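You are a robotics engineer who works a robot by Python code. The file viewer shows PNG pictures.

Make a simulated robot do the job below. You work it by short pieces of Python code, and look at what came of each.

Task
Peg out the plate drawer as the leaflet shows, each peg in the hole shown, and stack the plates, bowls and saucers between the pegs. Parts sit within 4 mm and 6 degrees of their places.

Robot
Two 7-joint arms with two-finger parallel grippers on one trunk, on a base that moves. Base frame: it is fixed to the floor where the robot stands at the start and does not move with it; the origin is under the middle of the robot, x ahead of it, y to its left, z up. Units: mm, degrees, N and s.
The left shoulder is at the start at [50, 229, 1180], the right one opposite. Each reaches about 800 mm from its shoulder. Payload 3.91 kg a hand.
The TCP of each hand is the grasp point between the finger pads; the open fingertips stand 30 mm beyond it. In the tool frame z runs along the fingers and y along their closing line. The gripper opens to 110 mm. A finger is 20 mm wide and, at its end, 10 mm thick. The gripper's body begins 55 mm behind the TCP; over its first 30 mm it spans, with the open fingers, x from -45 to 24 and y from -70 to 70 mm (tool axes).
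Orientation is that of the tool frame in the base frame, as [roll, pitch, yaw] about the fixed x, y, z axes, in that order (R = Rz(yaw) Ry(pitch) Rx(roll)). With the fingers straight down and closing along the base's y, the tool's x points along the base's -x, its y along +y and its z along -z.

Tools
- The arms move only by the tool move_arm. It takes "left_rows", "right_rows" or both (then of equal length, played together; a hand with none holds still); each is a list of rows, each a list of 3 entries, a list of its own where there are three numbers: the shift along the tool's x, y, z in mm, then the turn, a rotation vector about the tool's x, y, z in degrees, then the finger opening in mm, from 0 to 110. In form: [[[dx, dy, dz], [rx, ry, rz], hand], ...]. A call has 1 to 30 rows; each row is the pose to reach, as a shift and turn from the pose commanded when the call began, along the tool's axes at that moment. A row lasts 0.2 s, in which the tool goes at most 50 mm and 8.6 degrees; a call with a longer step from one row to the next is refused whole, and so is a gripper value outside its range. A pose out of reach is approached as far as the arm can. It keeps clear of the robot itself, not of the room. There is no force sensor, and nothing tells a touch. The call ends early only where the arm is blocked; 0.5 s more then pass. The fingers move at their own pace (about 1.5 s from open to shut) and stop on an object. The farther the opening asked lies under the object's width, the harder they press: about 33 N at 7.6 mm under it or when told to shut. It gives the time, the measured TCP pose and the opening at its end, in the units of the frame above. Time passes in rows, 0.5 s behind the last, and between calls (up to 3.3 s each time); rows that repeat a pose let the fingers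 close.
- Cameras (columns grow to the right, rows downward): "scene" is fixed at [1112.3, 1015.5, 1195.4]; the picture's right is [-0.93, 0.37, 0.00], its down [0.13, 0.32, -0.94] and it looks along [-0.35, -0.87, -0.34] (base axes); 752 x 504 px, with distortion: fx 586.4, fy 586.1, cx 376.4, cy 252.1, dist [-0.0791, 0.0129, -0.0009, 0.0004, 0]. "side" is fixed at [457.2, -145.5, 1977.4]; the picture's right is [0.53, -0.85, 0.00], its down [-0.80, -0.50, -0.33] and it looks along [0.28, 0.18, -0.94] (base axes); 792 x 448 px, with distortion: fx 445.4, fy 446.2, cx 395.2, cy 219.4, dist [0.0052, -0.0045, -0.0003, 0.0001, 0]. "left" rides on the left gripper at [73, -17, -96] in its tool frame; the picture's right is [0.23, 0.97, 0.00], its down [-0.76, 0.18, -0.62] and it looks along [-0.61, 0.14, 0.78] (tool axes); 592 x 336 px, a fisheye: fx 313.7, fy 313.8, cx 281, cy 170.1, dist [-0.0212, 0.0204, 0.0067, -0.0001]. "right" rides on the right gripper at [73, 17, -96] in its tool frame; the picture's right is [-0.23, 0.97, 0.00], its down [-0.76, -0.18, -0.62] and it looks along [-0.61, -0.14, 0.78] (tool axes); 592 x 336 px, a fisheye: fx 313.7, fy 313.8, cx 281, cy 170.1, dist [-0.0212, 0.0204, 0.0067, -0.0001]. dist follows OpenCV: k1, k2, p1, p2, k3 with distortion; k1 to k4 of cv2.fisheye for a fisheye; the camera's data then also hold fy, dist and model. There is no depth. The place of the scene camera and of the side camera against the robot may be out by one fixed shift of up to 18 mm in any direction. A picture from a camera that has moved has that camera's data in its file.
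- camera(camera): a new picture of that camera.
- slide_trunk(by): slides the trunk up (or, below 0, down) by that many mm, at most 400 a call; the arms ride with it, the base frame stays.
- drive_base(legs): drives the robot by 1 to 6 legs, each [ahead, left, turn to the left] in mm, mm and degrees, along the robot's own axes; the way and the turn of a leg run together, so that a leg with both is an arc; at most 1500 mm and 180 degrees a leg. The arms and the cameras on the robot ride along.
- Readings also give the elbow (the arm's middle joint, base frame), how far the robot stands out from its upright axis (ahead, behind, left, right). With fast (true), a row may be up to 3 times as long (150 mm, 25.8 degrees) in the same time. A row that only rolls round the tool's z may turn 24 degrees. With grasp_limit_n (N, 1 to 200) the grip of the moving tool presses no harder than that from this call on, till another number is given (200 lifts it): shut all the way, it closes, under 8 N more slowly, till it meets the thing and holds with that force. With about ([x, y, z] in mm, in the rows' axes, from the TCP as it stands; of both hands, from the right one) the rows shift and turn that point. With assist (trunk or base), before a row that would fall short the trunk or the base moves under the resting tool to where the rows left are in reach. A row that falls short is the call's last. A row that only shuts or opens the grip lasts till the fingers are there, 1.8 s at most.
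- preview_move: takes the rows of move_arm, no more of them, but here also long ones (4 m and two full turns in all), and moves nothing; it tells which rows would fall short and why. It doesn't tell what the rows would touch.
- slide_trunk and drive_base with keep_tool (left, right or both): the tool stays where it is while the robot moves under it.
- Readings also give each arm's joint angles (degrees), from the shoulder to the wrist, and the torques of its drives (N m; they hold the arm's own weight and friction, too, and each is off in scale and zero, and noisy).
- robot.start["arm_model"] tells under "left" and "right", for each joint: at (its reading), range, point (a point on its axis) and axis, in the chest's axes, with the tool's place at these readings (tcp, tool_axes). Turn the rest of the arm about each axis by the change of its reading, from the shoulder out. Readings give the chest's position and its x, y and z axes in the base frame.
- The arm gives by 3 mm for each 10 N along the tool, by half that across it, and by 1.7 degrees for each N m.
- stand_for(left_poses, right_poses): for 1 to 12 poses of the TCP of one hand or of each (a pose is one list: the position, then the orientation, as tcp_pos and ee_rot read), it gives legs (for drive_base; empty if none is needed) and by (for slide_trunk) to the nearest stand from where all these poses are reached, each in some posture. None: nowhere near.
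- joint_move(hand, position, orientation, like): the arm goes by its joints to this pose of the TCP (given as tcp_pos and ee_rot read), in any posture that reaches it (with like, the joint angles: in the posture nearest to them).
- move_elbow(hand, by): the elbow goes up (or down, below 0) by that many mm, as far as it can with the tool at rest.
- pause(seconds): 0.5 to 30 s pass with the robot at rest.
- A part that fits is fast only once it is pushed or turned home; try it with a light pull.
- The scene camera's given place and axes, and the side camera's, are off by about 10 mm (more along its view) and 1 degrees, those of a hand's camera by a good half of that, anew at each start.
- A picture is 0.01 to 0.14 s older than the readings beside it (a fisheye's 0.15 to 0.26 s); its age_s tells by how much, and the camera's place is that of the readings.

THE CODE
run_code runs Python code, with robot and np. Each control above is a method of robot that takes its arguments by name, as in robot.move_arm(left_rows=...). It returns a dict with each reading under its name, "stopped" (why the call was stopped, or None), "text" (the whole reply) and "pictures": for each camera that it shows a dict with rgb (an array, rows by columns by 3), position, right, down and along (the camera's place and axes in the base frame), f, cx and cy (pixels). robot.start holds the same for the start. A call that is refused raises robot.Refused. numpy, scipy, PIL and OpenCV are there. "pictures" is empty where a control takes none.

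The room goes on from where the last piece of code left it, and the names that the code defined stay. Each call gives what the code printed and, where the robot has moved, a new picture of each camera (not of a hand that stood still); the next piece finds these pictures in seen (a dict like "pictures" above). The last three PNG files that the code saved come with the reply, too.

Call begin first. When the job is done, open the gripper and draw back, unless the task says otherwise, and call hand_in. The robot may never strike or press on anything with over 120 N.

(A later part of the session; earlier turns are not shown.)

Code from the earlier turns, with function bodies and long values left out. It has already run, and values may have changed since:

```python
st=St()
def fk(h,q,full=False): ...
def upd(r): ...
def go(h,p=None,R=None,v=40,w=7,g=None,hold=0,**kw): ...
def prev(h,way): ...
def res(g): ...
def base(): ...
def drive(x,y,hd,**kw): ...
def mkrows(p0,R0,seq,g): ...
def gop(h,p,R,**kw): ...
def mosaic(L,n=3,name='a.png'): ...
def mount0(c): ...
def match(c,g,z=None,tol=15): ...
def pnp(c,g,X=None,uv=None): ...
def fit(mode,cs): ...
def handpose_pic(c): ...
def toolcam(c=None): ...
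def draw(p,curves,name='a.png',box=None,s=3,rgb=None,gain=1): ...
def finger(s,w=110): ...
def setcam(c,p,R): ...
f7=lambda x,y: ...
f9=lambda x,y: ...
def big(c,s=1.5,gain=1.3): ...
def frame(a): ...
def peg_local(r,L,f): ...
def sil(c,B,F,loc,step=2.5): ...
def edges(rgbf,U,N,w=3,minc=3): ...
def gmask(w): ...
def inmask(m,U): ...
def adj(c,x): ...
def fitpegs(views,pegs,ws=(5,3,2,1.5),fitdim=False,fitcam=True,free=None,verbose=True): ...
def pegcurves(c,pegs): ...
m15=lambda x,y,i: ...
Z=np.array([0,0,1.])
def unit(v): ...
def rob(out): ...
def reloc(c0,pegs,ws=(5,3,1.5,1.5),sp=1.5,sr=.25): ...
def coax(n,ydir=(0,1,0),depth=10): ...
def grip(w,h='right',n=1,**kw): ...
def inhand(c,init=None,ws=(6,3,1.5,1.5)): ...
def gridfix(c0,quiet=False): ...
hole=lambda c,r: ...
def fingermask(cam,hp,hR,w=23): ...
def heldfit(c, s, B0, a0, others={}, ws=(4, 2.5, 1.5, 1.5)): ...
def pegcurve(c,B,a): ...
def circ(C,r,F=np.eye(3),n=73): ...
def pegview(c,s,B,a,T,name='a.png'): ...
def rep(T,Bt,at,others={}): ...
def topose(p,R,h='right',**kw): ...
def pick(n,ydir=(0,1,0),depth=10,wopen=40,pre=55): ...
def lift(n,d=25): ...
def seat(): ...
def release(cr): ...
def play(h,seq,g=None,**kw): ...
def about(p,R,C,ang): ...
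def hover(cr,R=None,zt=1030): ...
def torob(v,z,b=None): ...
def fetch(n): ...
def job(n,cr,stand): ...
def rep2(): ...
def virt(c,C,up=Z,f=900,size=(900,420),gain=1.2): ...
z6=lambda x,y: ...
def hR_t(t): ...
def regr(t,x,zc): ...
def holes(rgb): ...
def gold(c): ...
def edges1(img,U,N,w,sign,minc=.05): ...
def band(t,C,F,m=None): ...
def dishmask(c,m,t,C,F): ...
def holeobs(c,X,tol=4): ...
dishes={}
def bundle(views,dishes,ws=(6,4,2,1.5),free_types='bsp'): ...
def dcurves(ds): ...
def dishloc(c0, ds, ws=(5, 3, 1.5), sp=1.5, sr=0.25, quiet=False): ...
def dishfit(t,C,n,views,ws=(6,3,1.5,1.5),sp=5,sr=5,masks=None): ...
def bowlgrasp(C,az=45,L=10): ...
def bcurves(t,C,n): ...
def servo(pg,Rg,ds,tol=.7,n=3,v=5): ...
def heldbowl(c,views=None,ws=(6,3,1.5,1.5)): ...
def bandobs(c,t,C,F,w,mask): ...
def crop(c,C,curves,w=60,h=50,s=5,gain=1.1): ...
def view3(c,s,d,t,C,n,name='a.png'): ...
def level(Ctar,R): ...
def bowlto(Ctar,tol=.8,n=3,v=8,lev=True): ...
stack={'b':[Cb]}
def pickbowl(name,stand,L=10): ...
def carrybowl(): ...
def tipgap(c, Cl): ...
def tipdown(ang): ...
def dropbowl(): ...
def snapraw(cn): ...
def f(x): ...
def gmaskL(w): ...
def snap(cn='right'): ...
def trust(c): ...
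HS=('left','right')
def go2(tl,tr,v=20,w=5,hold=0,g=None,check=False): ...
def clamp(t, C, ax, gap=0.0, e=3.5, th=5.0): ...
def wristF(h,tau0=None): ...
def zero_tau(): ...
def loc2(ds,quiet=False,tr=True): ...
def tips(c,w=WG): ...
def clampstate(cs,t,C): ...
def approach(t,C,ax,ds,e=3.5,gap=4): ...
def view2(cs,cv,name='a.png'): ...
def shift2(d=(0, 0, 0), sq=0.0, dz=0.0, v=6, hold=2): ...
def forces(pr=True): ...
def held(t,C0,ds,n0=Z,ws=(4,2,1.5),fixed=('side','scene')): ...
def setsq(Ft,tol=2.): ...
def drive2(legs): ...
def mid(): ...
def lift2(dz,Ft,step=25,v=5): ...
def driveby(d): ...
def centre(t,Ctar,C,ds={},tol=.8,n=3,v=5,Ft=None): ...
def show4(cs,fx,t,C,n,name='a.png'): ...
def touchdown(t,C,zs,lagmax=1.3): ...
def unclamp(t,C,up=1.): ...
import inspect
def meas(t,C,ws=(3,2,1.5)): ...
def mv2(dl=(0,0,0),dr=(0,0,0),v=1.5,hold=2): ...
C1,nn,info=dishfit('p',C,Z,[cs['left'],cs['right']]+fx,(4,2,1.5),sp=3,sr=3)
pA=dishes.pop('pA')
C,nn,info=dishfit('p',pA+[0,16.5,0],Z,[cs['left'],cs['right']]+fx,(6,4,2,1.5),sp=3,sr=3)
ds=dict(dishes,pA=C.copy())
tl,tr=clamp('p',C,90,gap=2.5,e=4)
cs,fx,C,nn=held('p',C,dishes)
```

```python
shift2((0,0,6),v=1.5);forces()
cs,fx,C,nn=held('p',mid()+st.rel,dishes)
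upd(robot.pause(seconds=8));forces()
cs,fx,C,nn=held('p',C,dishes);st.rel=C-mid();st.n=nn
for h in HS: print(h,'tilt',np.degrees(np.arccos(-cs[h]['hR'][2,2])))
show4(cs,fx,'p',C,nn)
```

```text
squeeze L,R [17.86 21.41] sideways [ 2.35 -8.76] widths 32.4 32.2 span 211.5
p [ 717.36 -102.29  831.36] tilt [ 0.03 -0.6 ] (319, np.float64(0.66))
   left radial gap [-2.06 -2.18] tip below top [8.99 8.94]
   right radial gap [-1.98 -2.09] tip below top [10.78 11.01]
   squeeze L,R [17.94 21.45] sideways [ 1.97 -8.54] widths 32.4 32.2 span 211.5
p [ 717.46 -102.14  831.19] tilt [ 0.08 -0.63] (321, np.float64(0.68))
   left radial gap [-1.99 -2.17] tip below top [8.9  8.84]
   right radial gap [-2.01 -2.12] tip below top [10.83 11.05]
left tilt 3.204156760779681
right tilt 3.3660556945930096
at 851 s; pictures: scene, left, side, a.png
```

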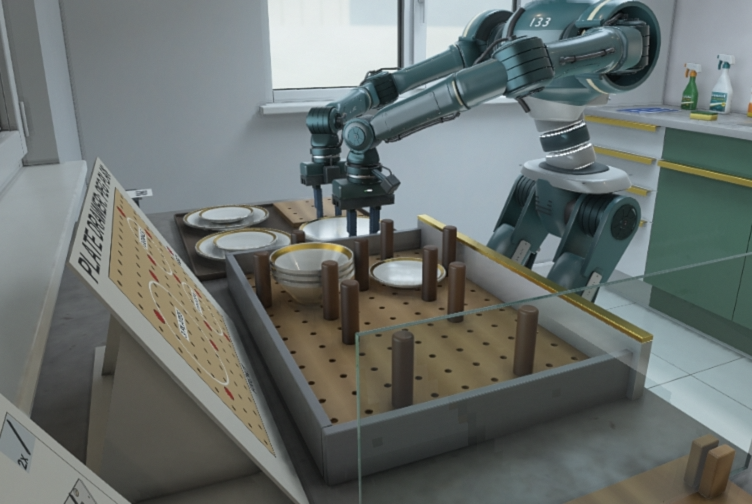

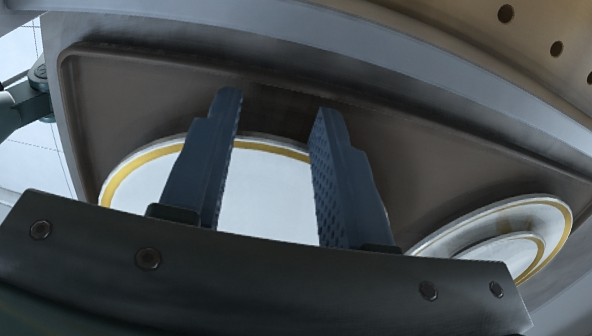

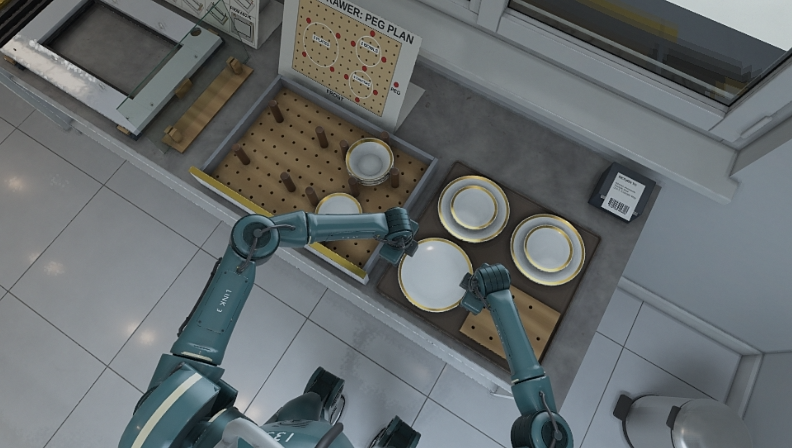

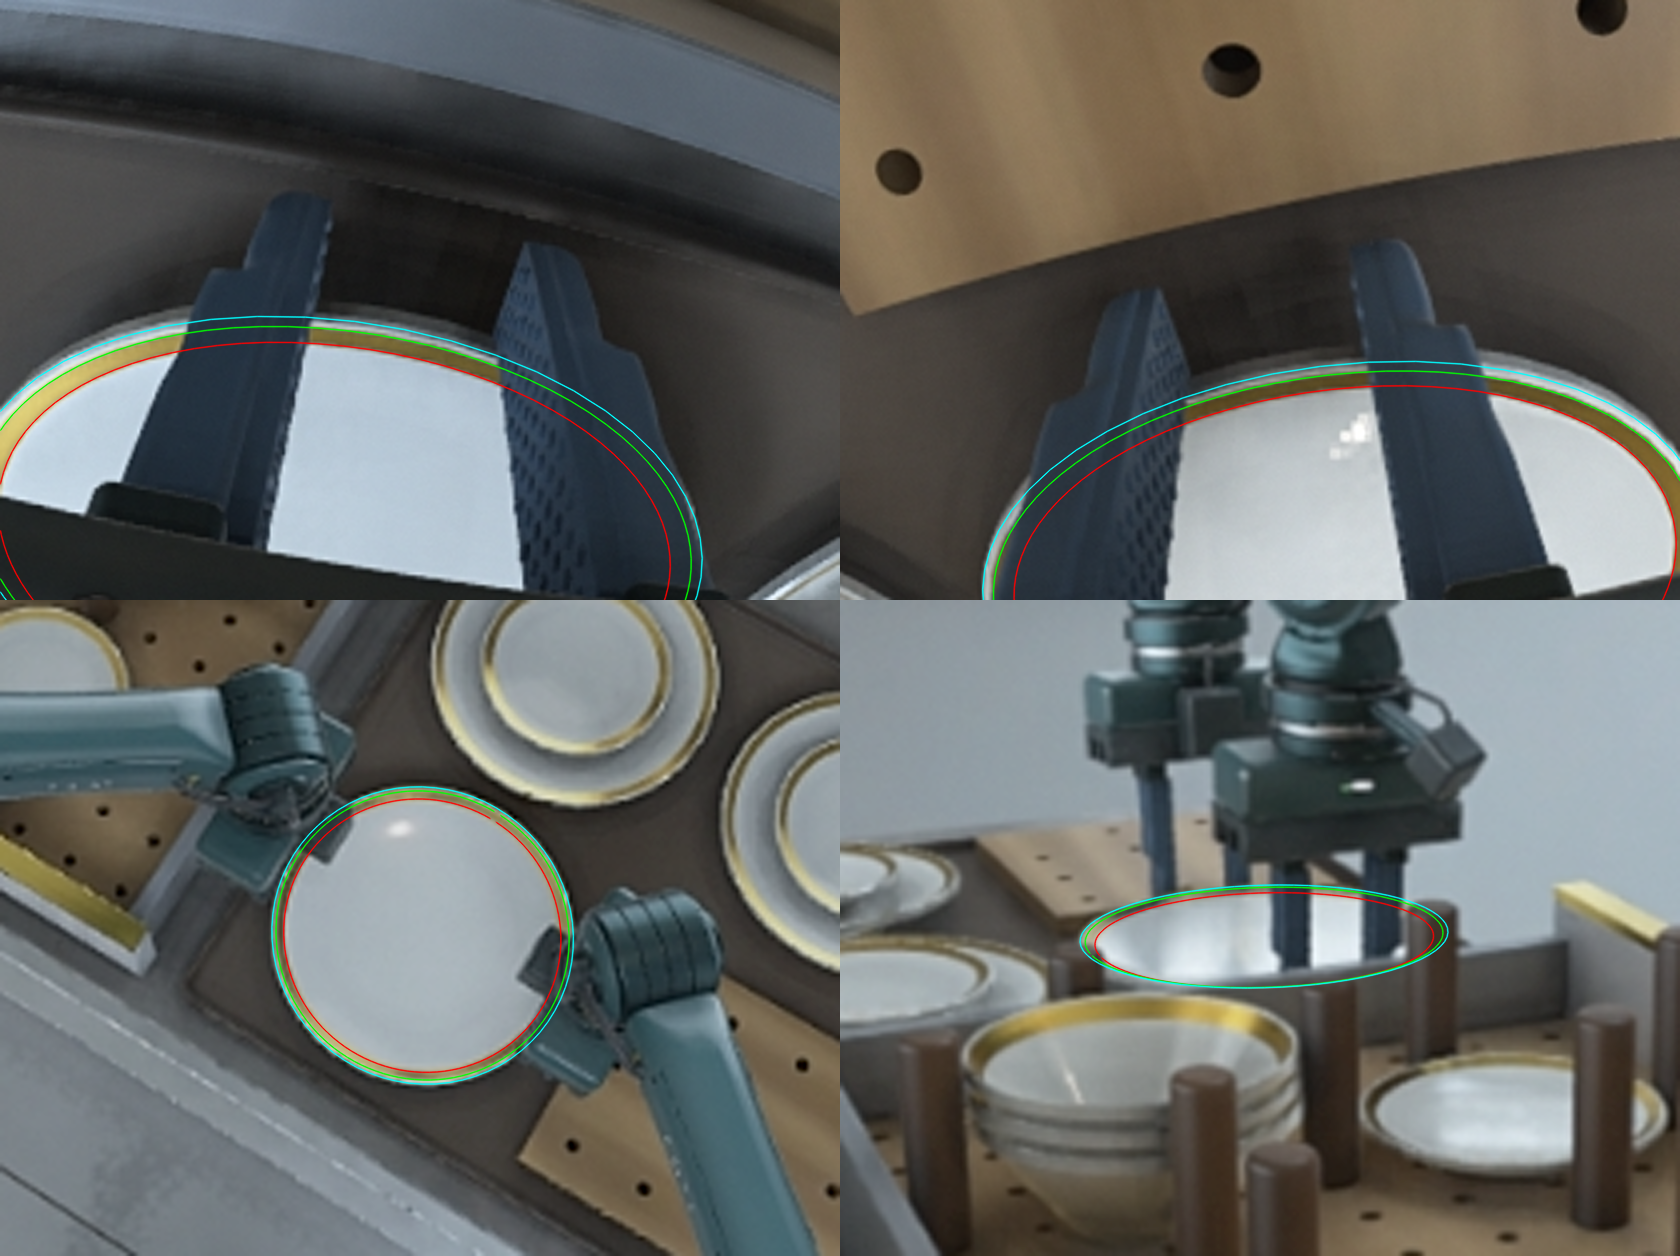

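```python
TP=hole(3,4)
lift2(120,20)
cs,fx,C,nn=held('p',mid()+st.rel,dishes,st.n);st.rel=C-mid();st.n=nn
for h in HS: print(h,st.r[h+'_joint angles'],st.r[h+'_elbow'])
show4(cs,fx,'p',C,nn)
```

```text
squeeze L,R [18.85 22.63] sideways [ 2.62 -8.84] widths 32.4 32.3 span 210.6
   squeeze L,R [19.18 23.22] sideways [ 2.34 -8.56] widths 32.4 32.3 span 211.6
   squeeze L,R [18.61 22.65] sideways [ 2.19 -8.36] widths 32.4 32.3 span 209.4
   squeeze L,R [18.85 23.15] sideways [ 2.22 -8.69] widths 32.4 32.3 span 210.8
   squeeze L,R [19.6  24.58] sideways [ 2.34 -8.69] widths 32.4 32.3 span 210.2
p [ 717.75 -102.21  949.51] tilt [-0.48  0.27] (297, np.float64(0.72))
   left radial gap [-1.59 -1.71] tip below top [9.82 9.71]
   right radial gap [-1.62 -1.85] tip below top [8.92 9.14]
left [97.6, 22.5, -108.9, 74.2, -76.5, 74.5, 139.1] [513.3, 220.7, 1225.3]
right [78.3, 22.0, -77.0, 73.6, -100.5, 92.7, 140.0] [508.5, -431.3, 1138.4]
at 858 s; pictures: scene, right, left, side, a.png
```

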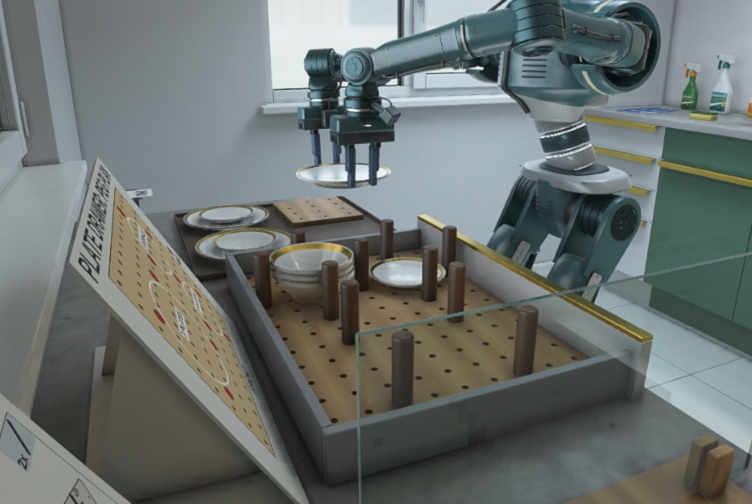

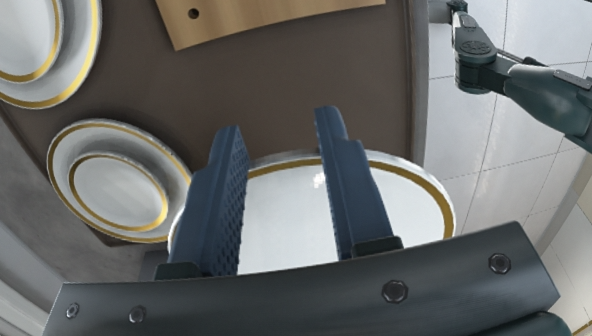

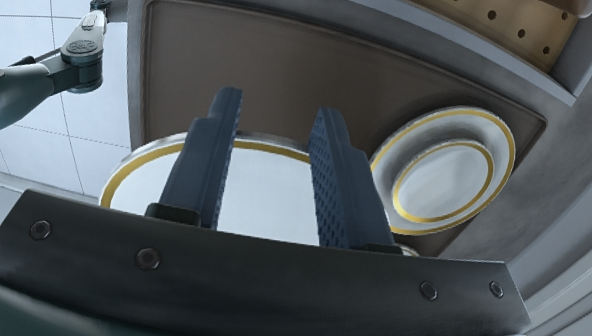

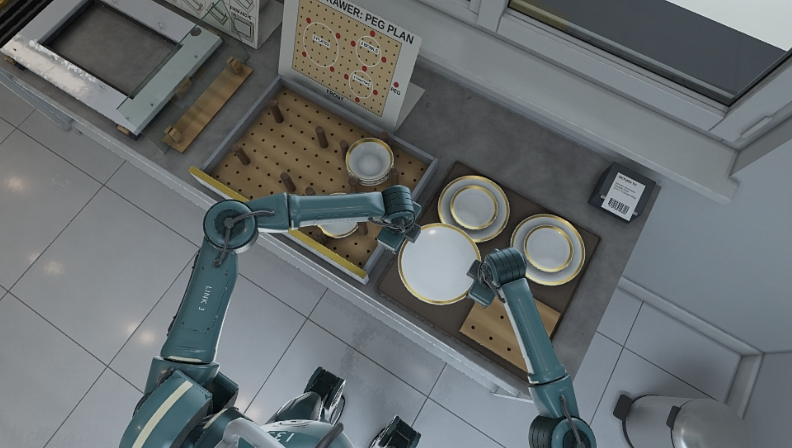

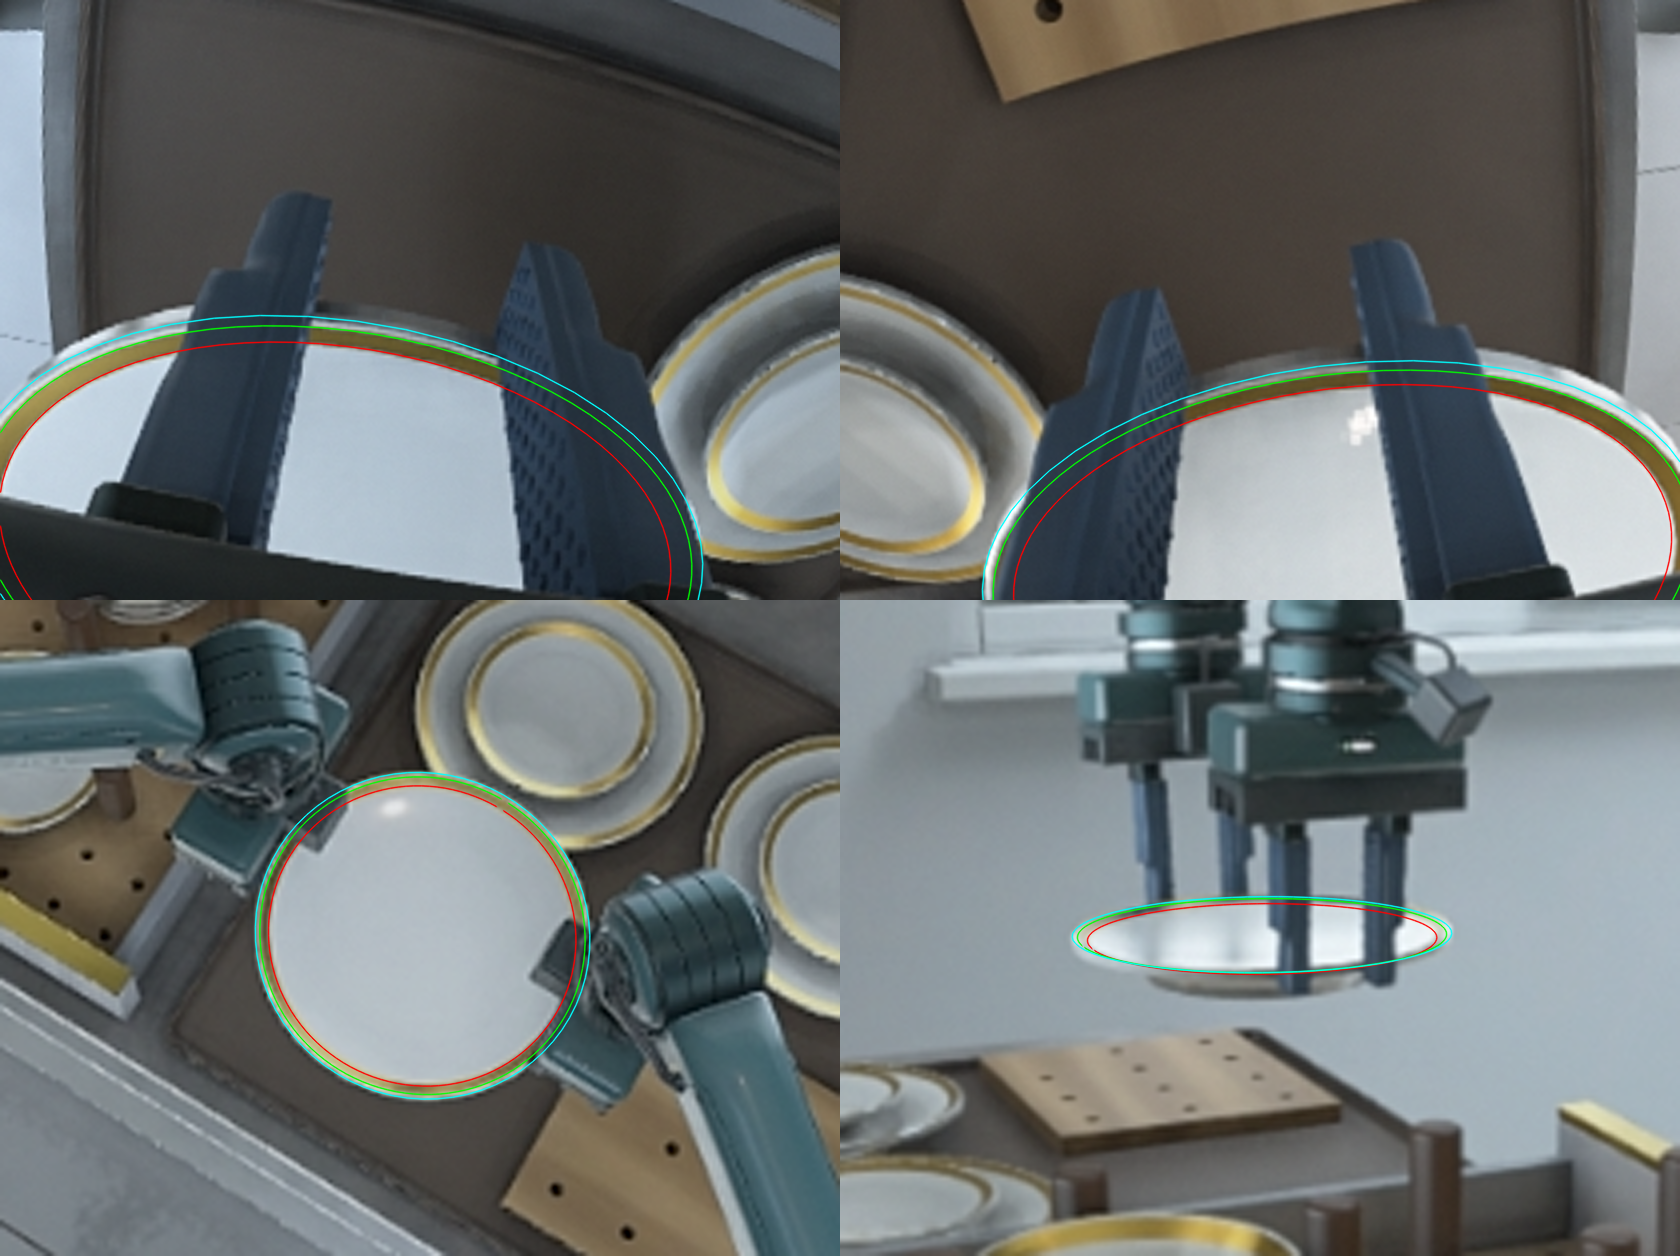

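```python
driveby(TP-C);forces()
cs,fx,C,nn=held('p',mid()+st.rel,{},st.n);st.rel=C-mid();st.n=nn
print(C-TP)
for h in HS: print(h,st.r[h+'_joint angles'],st.r[h+'_elbow'])
show4(cs,fx,'p',C,nn)
```

```text
base [253.2 435.4   0.2] turned 0.0
   squeeze L,R [19.4  24.62] sideways [ 2.2  -8.97] widths 32.4 32.3 span 211.4
p [802.67 441.81 950.91] tilt [ 0.2  -0.05] (259, np.float64(0.49))
   left radial gap [-1.8 -2. ] tip below top [9.53 9.48]
   right radial gap [-2.34 -2.32] tip below top [10.22 10.42]
[  3.78   0.89 131.  ]
left [97.6, 22.5, -108.8, 74.3, -76.5, 74.5, 139.2] [598.8, 772.3, 1227.0]
right [78.3, 22.0, -76.9, 73.6, -100.5, 92.7, 139.9] [592.9, 111.1, 1139.2]
at 863 s; pictures: scene, right, left, side, a.png
```

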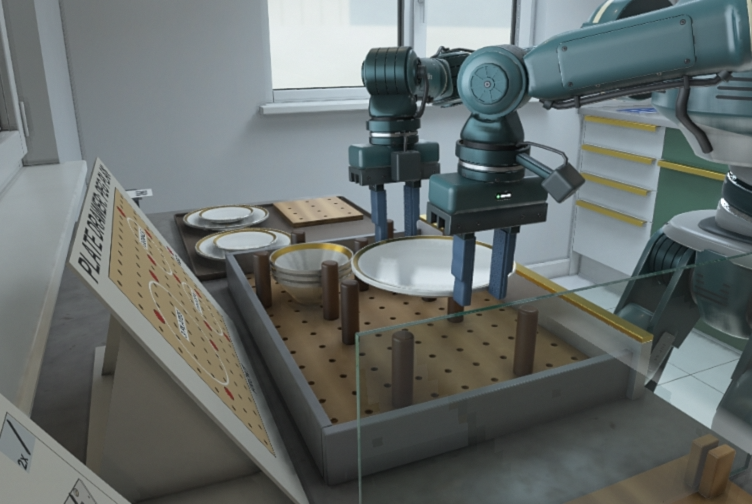

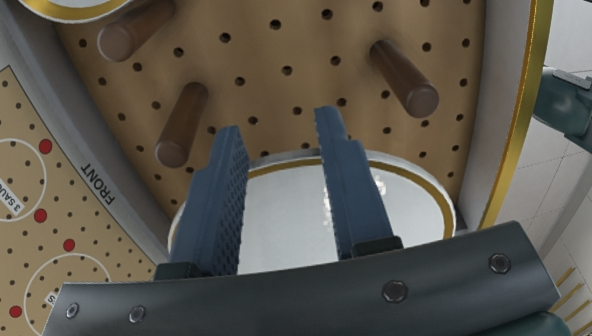

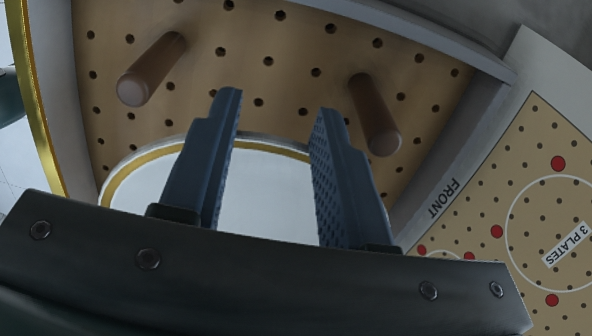

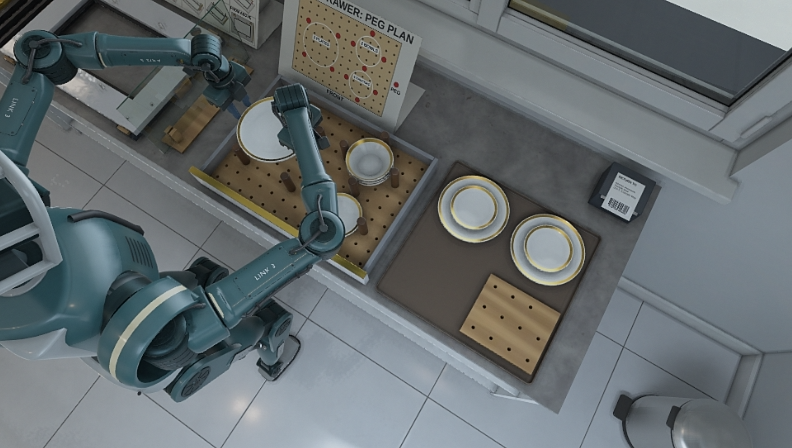

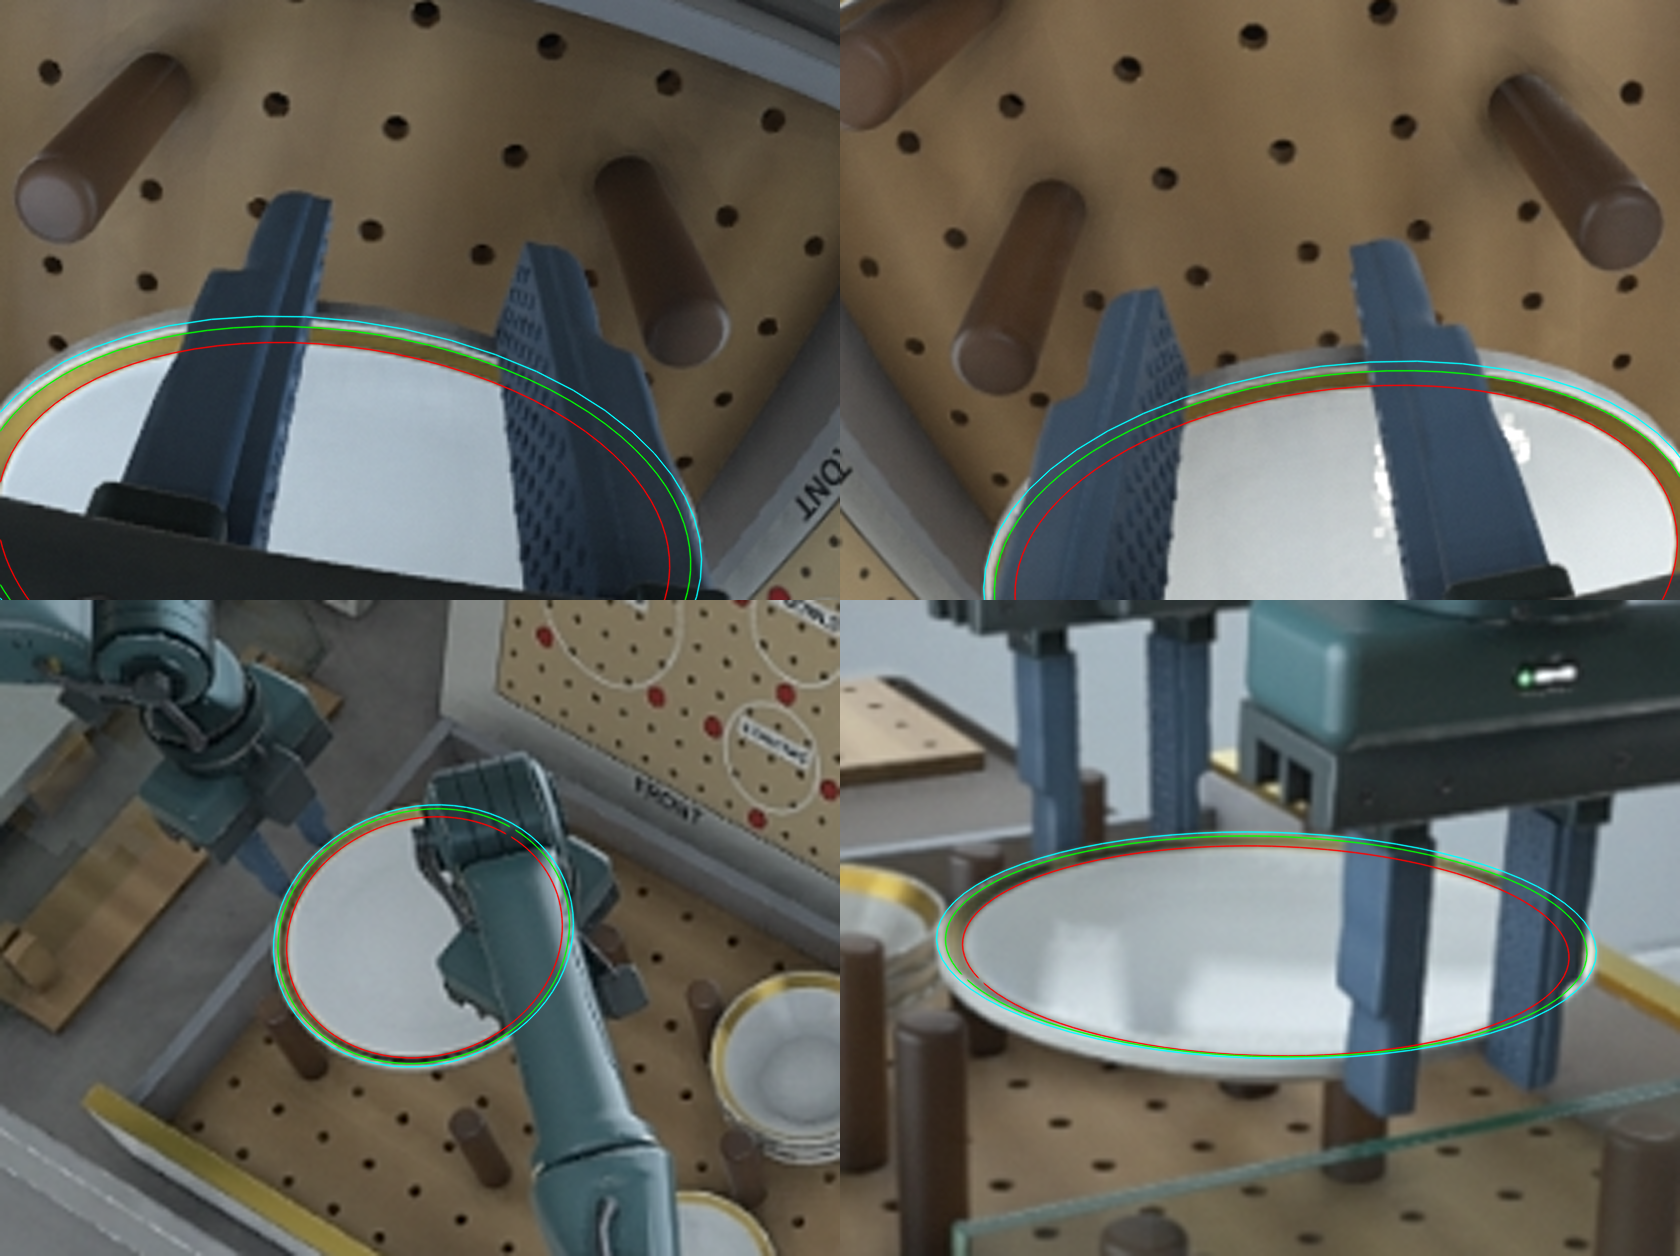

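```python
for z in (925,908,890,870,852):
    cs,fx,C,nn=centre('p',np.r_[TP[:2],z],C,Ft=20,tol=1.,v=4)
for h in HS: print(h,st.r[h+'_joint angles'],st.r[h+'_elbow'])
show4(cs,fx,'p',C,nn)
```

```text
err [0.03 0.92 0.83] tilt [0.08 0.03] F 22.0 (257, np.float64(0.6)) holes [20, 25]
   left radial gap [-2.1  -2.21] tip below top [9.95 9.93]
   right radial gap [-2.37 -2.38] tip below top [10.08 10.26]
  err [-0.75 -0.5  -0.08] tilt [ 0.08 -0.09] F 20.6 (249, np.float64(0.61)) holes [16, 20]
   left radial gap [-2.15 -2.25] tip below top [9.84 9.8 ]
   right radial gap [-2.32 -2.32] tip below top [10.23 10.4 ]
  err [ 0.39  0.12 -0.34] tilt [ 0.08 -0.14] F 20.7 (232, np.float64(0.61)) holes [19, 20]
   left radial gap [-1.9  -2.04] tip below top [9.47 9.43]
   right radial gap [-2.48 -2.5 ] tip below top [10.47 10.68]
  err [-0.21  0.1  -0.13] tilt [0.12 0.04] F 19.7 (207, np.float64(0.7)) holes [14, 17]
   left radial gap [-2.27 -2.3 ] tip below top [10.14 10.09]
   right radial gap [-2.19 -2.17] tip below top [ 9.82 10.04]
  err [-0.06  0.19 -0.77] tilt [ 0.21 -0.16] F 19.5 (215, np.float64(0.8)) holes [6, 16]
   left radial gap [-1.9 -2. ] tip below top [9.33 9.25]
   right radial gap [-2.12 -2.24] tip below top [10.18 10.39]
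left [87.4, 19.9, -112.0, 69.6, -81.7, 65.4, 138.3] [602.1, 756.4, 1172.9]
right [69.6, 20.9, -80.7, 69.3, -105.8, 82.6, 137.4] [585.7, 116.9, 1094.3]
at 871 s; pictures: scene, right, left, side, a.png
```

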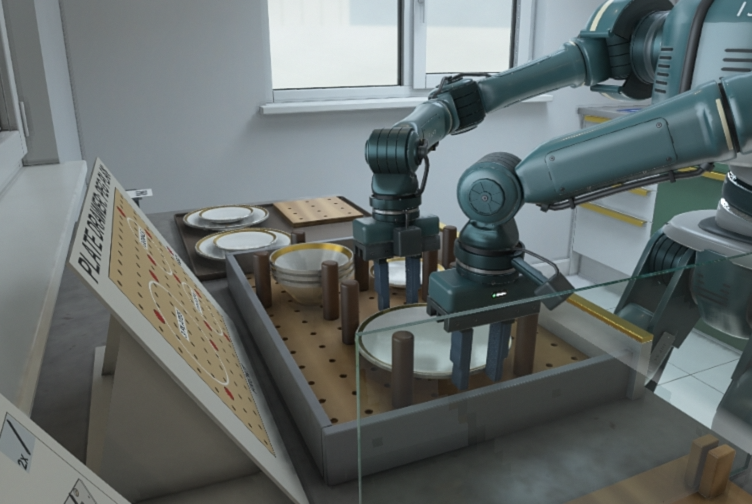

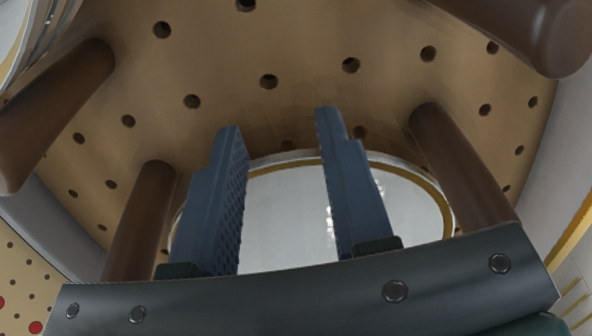

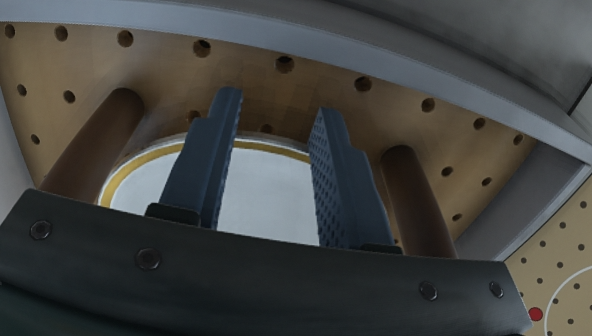

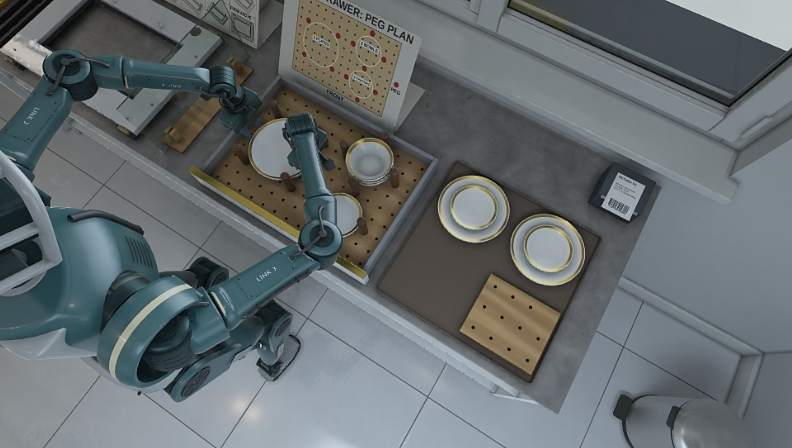

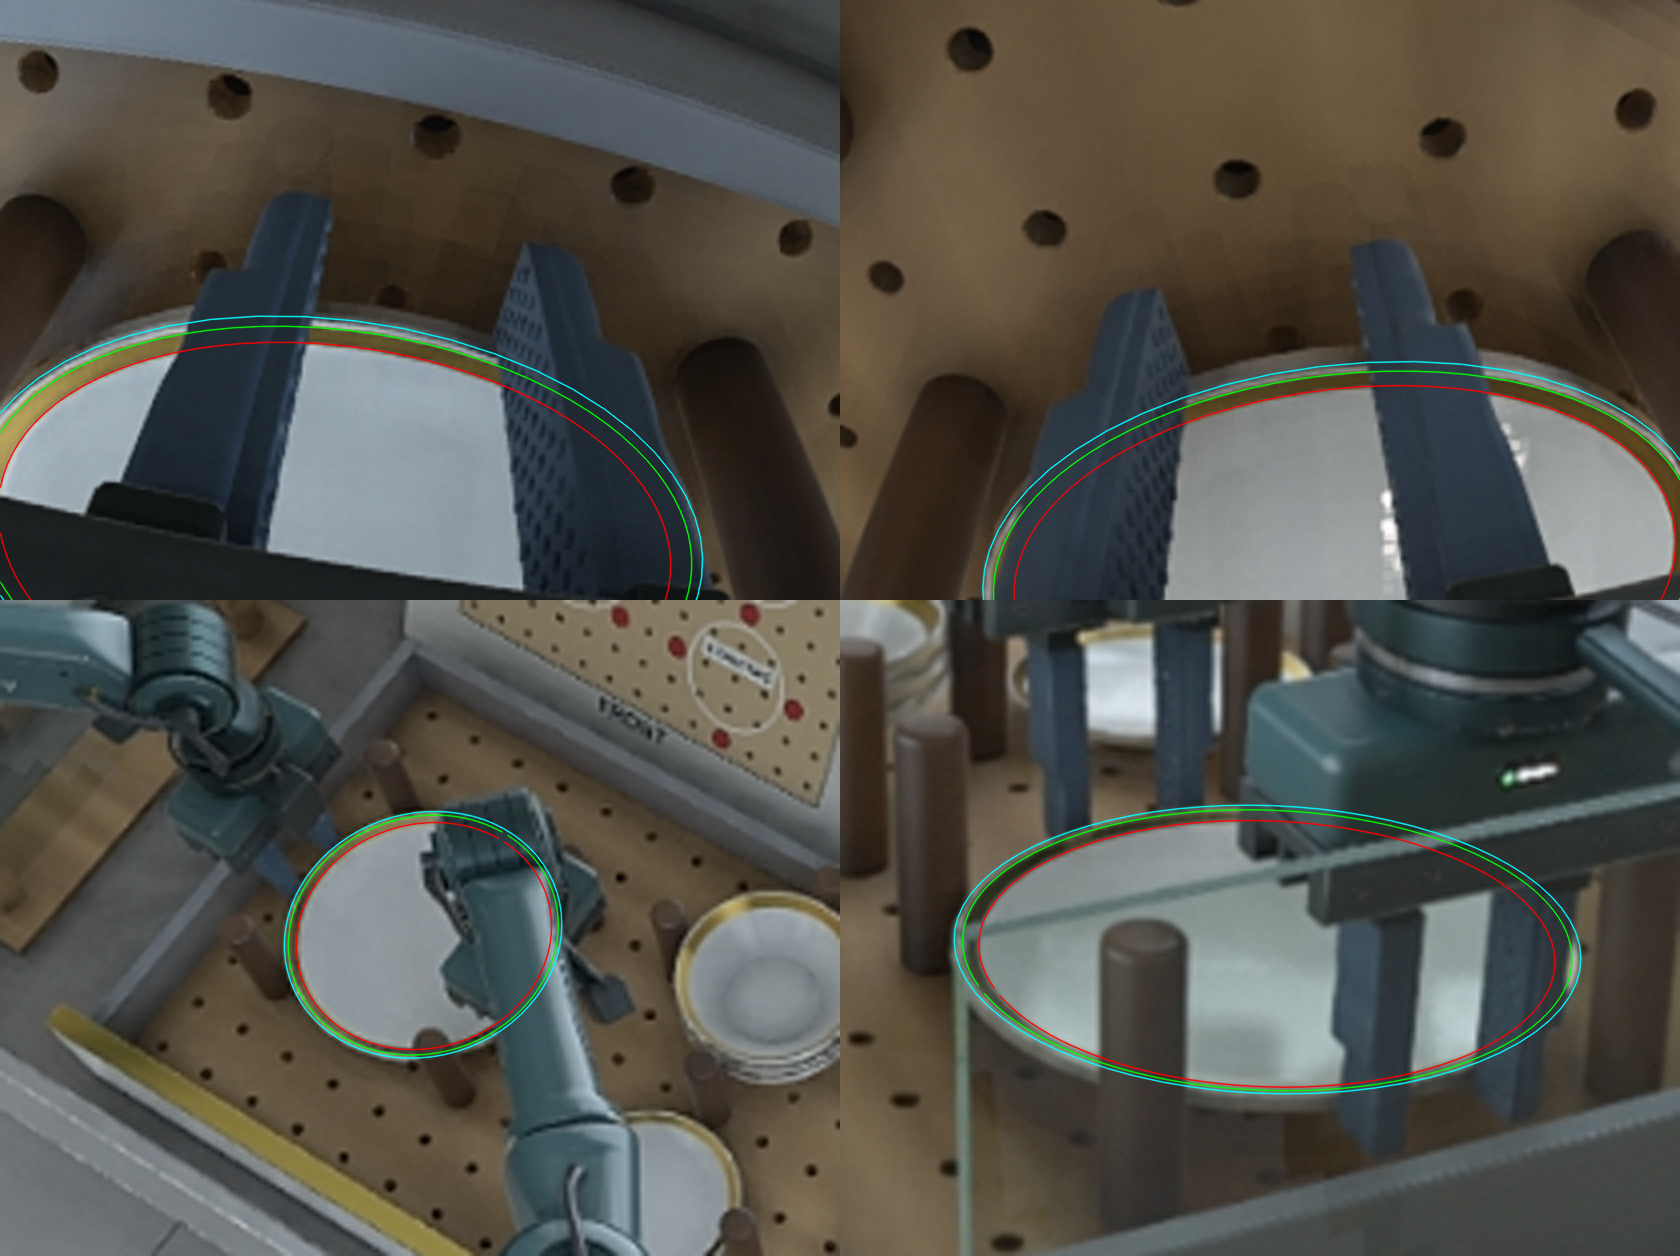

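```python
def release(t,Ctar,C,up=.7):
    shift2((0,0,up),v=1,hold=0)
    for k in range(12):
        F=forces(False)
        cs,fx,C,nn=meas(t,C);e=C-Ctar;print('   F',round(F,1),'err',e,np.degrees(nn[:2]))
        if F<1.: break
        d=np.clip(-e*.7,-1,1)*[1,1,0]*(F>3.5)
        shift2(d,sq=-min(2.,max(1.,F/3.5)),v=1,hold=2)
    shift2(sq=-3,v=1.5);forces()
    cs=loc2({},True,True);cs,fx,C,nn=meas(t,C);clampstate(cs,t,C);print('released',C-Ctar,C,np.degrees(nn[:2]))
    return cs,fx,C,nn
cs,fx,C,nn=touchdown('p',C,[847,845,843.5,842,840.5,839])
assert C[2]<845.5
cs,fx,C,nn=release('p',np.r_[TP[:2],843.4],C)
show4(cs,fx,'p',C,nn)
```

```text
cmd 847 C [799.49 441.02 847.73] tilt [ 0.16 -0.18] F 19.6 tips [np.float64(838.4), np.float64(837.4)] t1 15.27 22.96
  cmd 845 C [799.33 440.92 845.33] tilt [ 0.19 -0.26] F 19.2 tips [np.float64(836.0), np.float64(834.8)] t1 15.26 23.18
  cmd 843.5 C [799.18 440.76 844.4 ] tilt [ 0.09 -0.34] F 19.1 tips [np.float64(835.1), np.float64(833.7)] t1 15.17 23.2
  cmd 842 C [799.3  440.68 843.78] tilt [ 0.01 -0.11] F 19.5 tips [np.float64(834.2), np.float64(833.5)] t1 15.09 22.12
   F 19.3 err [ 0.4  -0.15  0.24] [ 0.01 -0.05]
   F 15.8 err [0.03 0.29 0.35] [ 0.04 -0.14]
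   F 12.8 err [-0.65  0.3   0.86] [ 0.06 -0.23]
   F 9.0 err [-0.81 -0.16  1.13] [ 0.05 -0.23]
   F 6.6 err [-0.   -0.25  1.17] [ 0.03 -0.2 ]
   F 3.2 err [0.16 0.   0.61] [ 0.16 -0.15]
   F 0.9 err [-0.03 -0.01  0.13] [ 0.02 -0.04]
   squeeze L,R [-0.1   0.11] sideways [ 0.03 -0.49] widths 31.6 32.0 span 220.3
   left radial gap [0.94 1.2 ] tip below top [7.05 7.05]
   right radial gap [0.58 0.7 ] tip below top [7.12 7.14]
released [0.03 0.05 0.13] [798.92 440.97 843.53] [-0.1  -0.02]
at 882 s; pictures: scene, right, left, side, a.png
```

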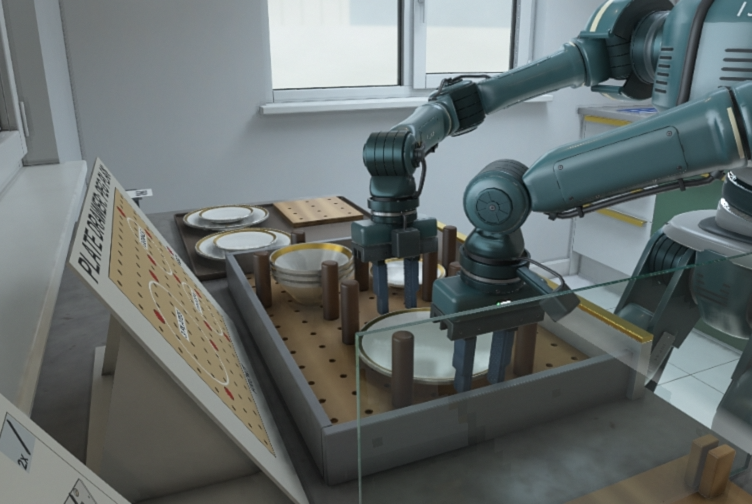

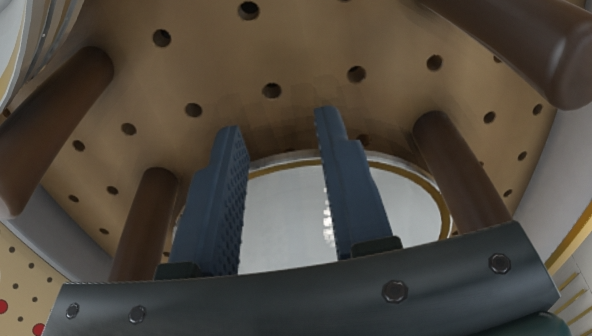

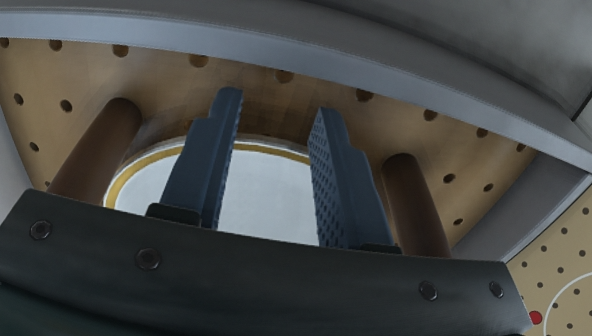

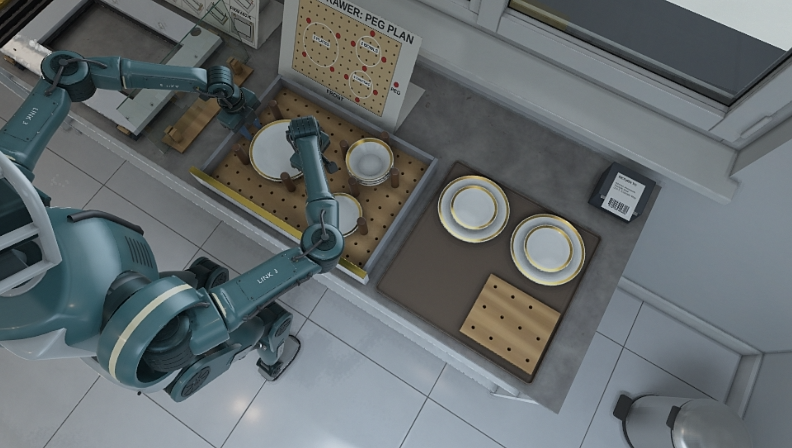

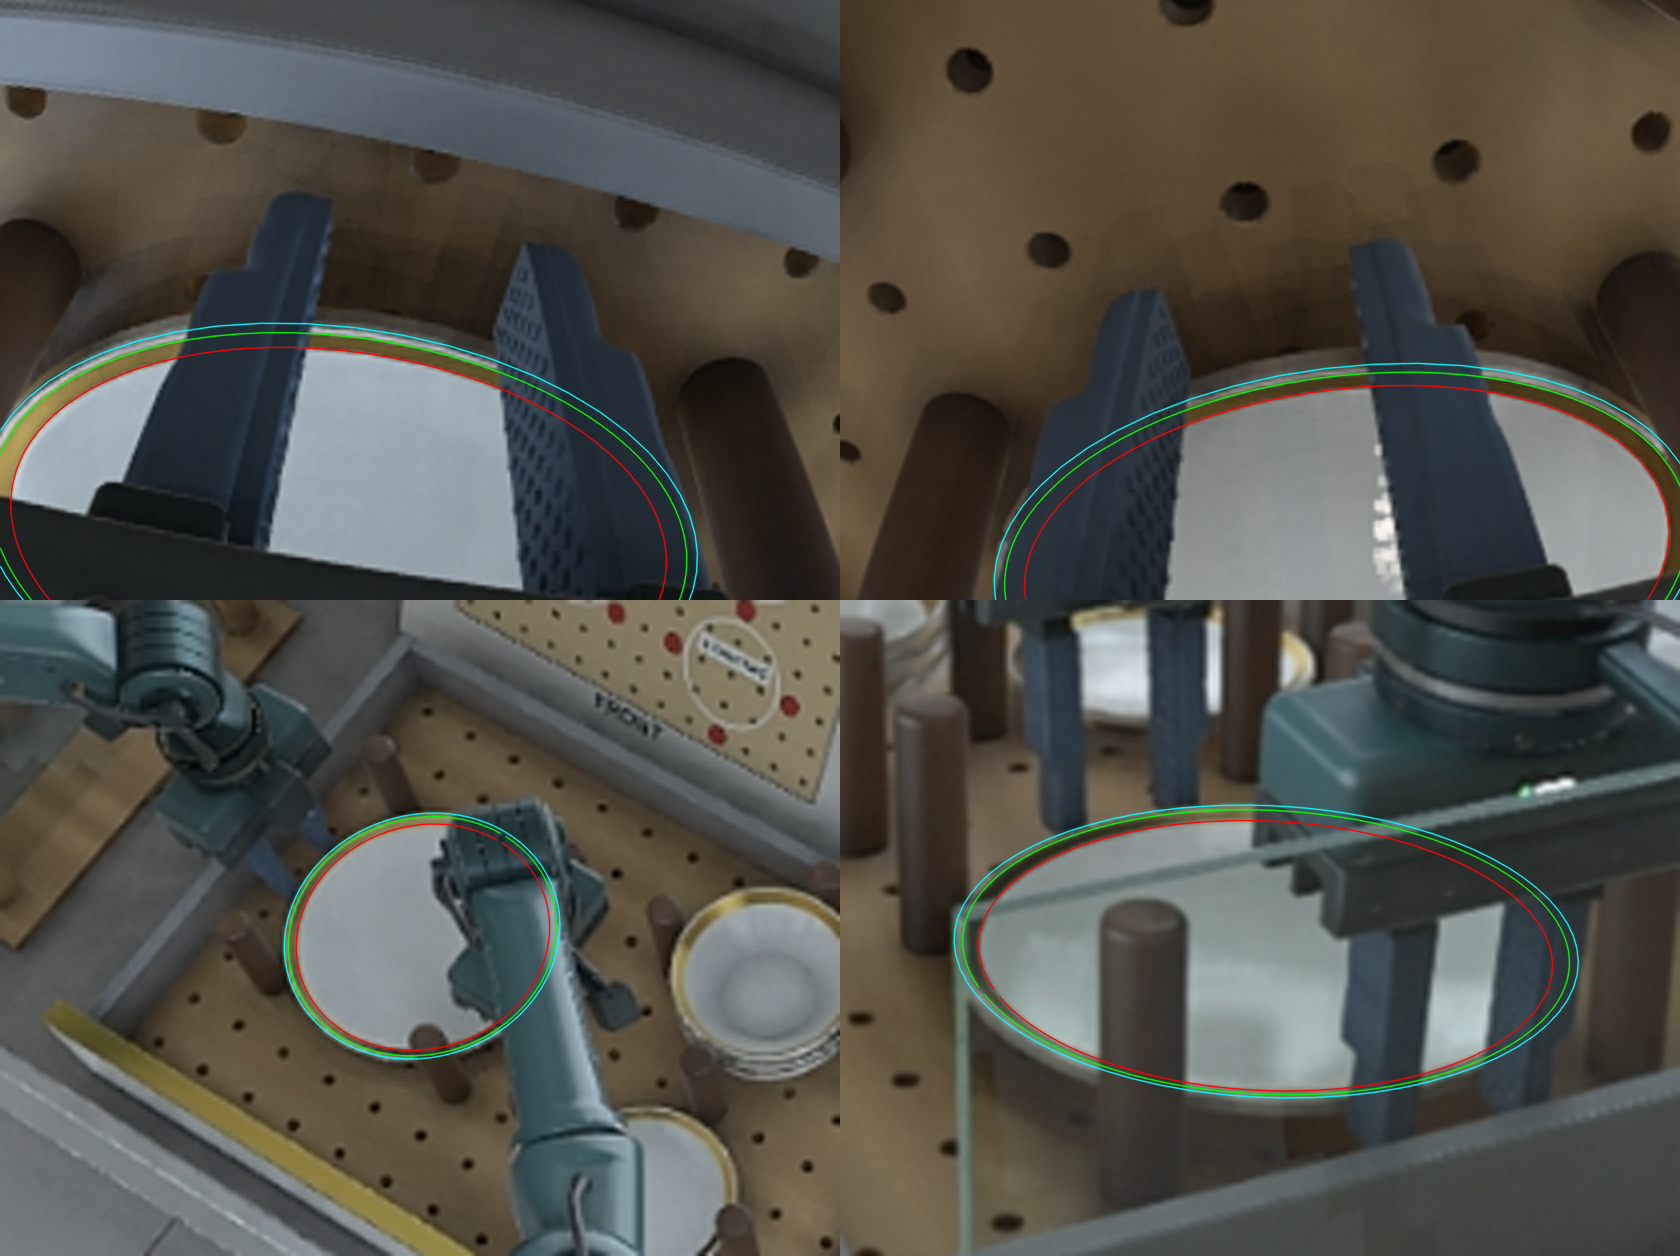

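```python
def leave(t,C):
    shift2(sq=-2,v=1.5,hold=1);shift2((0,0,15),v=4,hold=1);shift2((0,0,30),sq=-1,v=10,hold=2)
    cs=loc2({},True,True);cs,fx,C,nn=meas(t,C);shift2((0,0,75),v=15,hold=1);return cs,fx,C,nn
cs,fx,C,nn=leave('p',C);print(C-TP,np.degrees(nn[:2]));stack['p']=[C]
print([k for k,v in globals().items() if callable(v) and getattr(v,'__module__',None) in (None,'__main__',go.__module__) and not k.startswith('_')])
sd,sc=snap('side'),snap('scene')
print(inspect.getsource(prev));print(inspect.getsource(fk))
```

```text
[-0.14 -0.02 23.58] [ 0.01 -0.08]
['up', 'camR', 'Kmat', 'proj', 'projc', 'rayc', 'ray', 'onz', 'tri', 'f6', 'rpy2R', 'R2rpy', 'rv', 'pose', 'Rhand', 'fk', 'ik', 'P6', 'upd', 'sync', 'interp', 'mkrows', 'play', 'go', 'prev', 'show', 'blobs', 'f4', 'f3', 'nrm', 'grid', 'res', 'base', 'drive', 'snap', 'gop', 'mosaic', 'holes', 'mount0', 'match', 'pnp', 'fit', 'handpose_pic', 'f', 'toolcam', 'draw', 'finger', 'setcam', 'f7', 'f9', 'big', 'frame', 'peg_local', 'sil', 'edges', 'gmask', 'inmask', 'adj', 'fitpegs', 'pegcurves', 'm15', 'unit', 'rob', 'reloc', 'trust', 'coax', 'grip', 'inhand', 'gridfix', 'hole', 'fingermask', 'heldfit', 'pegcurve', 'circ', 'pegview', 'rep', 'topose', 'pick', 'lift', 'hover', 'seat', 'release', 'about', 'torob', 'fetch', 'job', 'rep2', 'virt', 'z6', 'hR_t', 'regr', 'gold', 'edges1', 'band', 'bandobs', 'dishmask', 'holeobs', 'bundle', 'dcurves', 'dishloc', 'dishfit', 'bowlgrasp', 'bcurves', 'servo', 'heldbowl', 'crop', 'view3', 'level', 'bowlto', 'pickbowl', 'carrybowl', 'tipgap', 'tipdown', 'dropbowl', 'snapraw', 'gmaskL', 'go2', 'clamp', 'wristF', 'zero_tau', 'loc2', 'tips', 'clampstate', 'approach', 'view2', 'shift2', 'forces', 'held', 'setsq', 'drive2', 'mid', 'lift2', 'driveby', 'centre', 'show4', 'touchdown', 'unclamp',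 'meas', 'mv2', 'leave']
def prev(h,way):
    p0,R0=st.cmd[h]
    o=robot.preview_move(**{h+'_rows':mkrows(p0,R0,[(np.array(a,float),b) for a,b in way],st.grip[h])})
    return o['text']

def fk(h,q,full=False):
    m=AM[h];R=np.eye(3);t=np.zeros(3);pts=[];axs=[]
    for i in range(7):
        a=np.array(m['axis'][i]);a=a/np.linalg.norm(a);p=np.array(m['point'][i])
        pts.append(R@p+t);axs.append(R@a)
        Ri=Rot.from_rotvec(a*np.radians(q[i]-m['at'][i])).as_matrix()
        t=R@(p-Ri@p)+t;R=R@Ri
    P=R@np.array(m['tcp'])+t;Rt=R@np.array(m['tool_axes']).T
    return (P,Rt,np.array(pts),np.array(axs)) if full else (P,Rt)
at 887 s; pictures: scene, right, left, side
```

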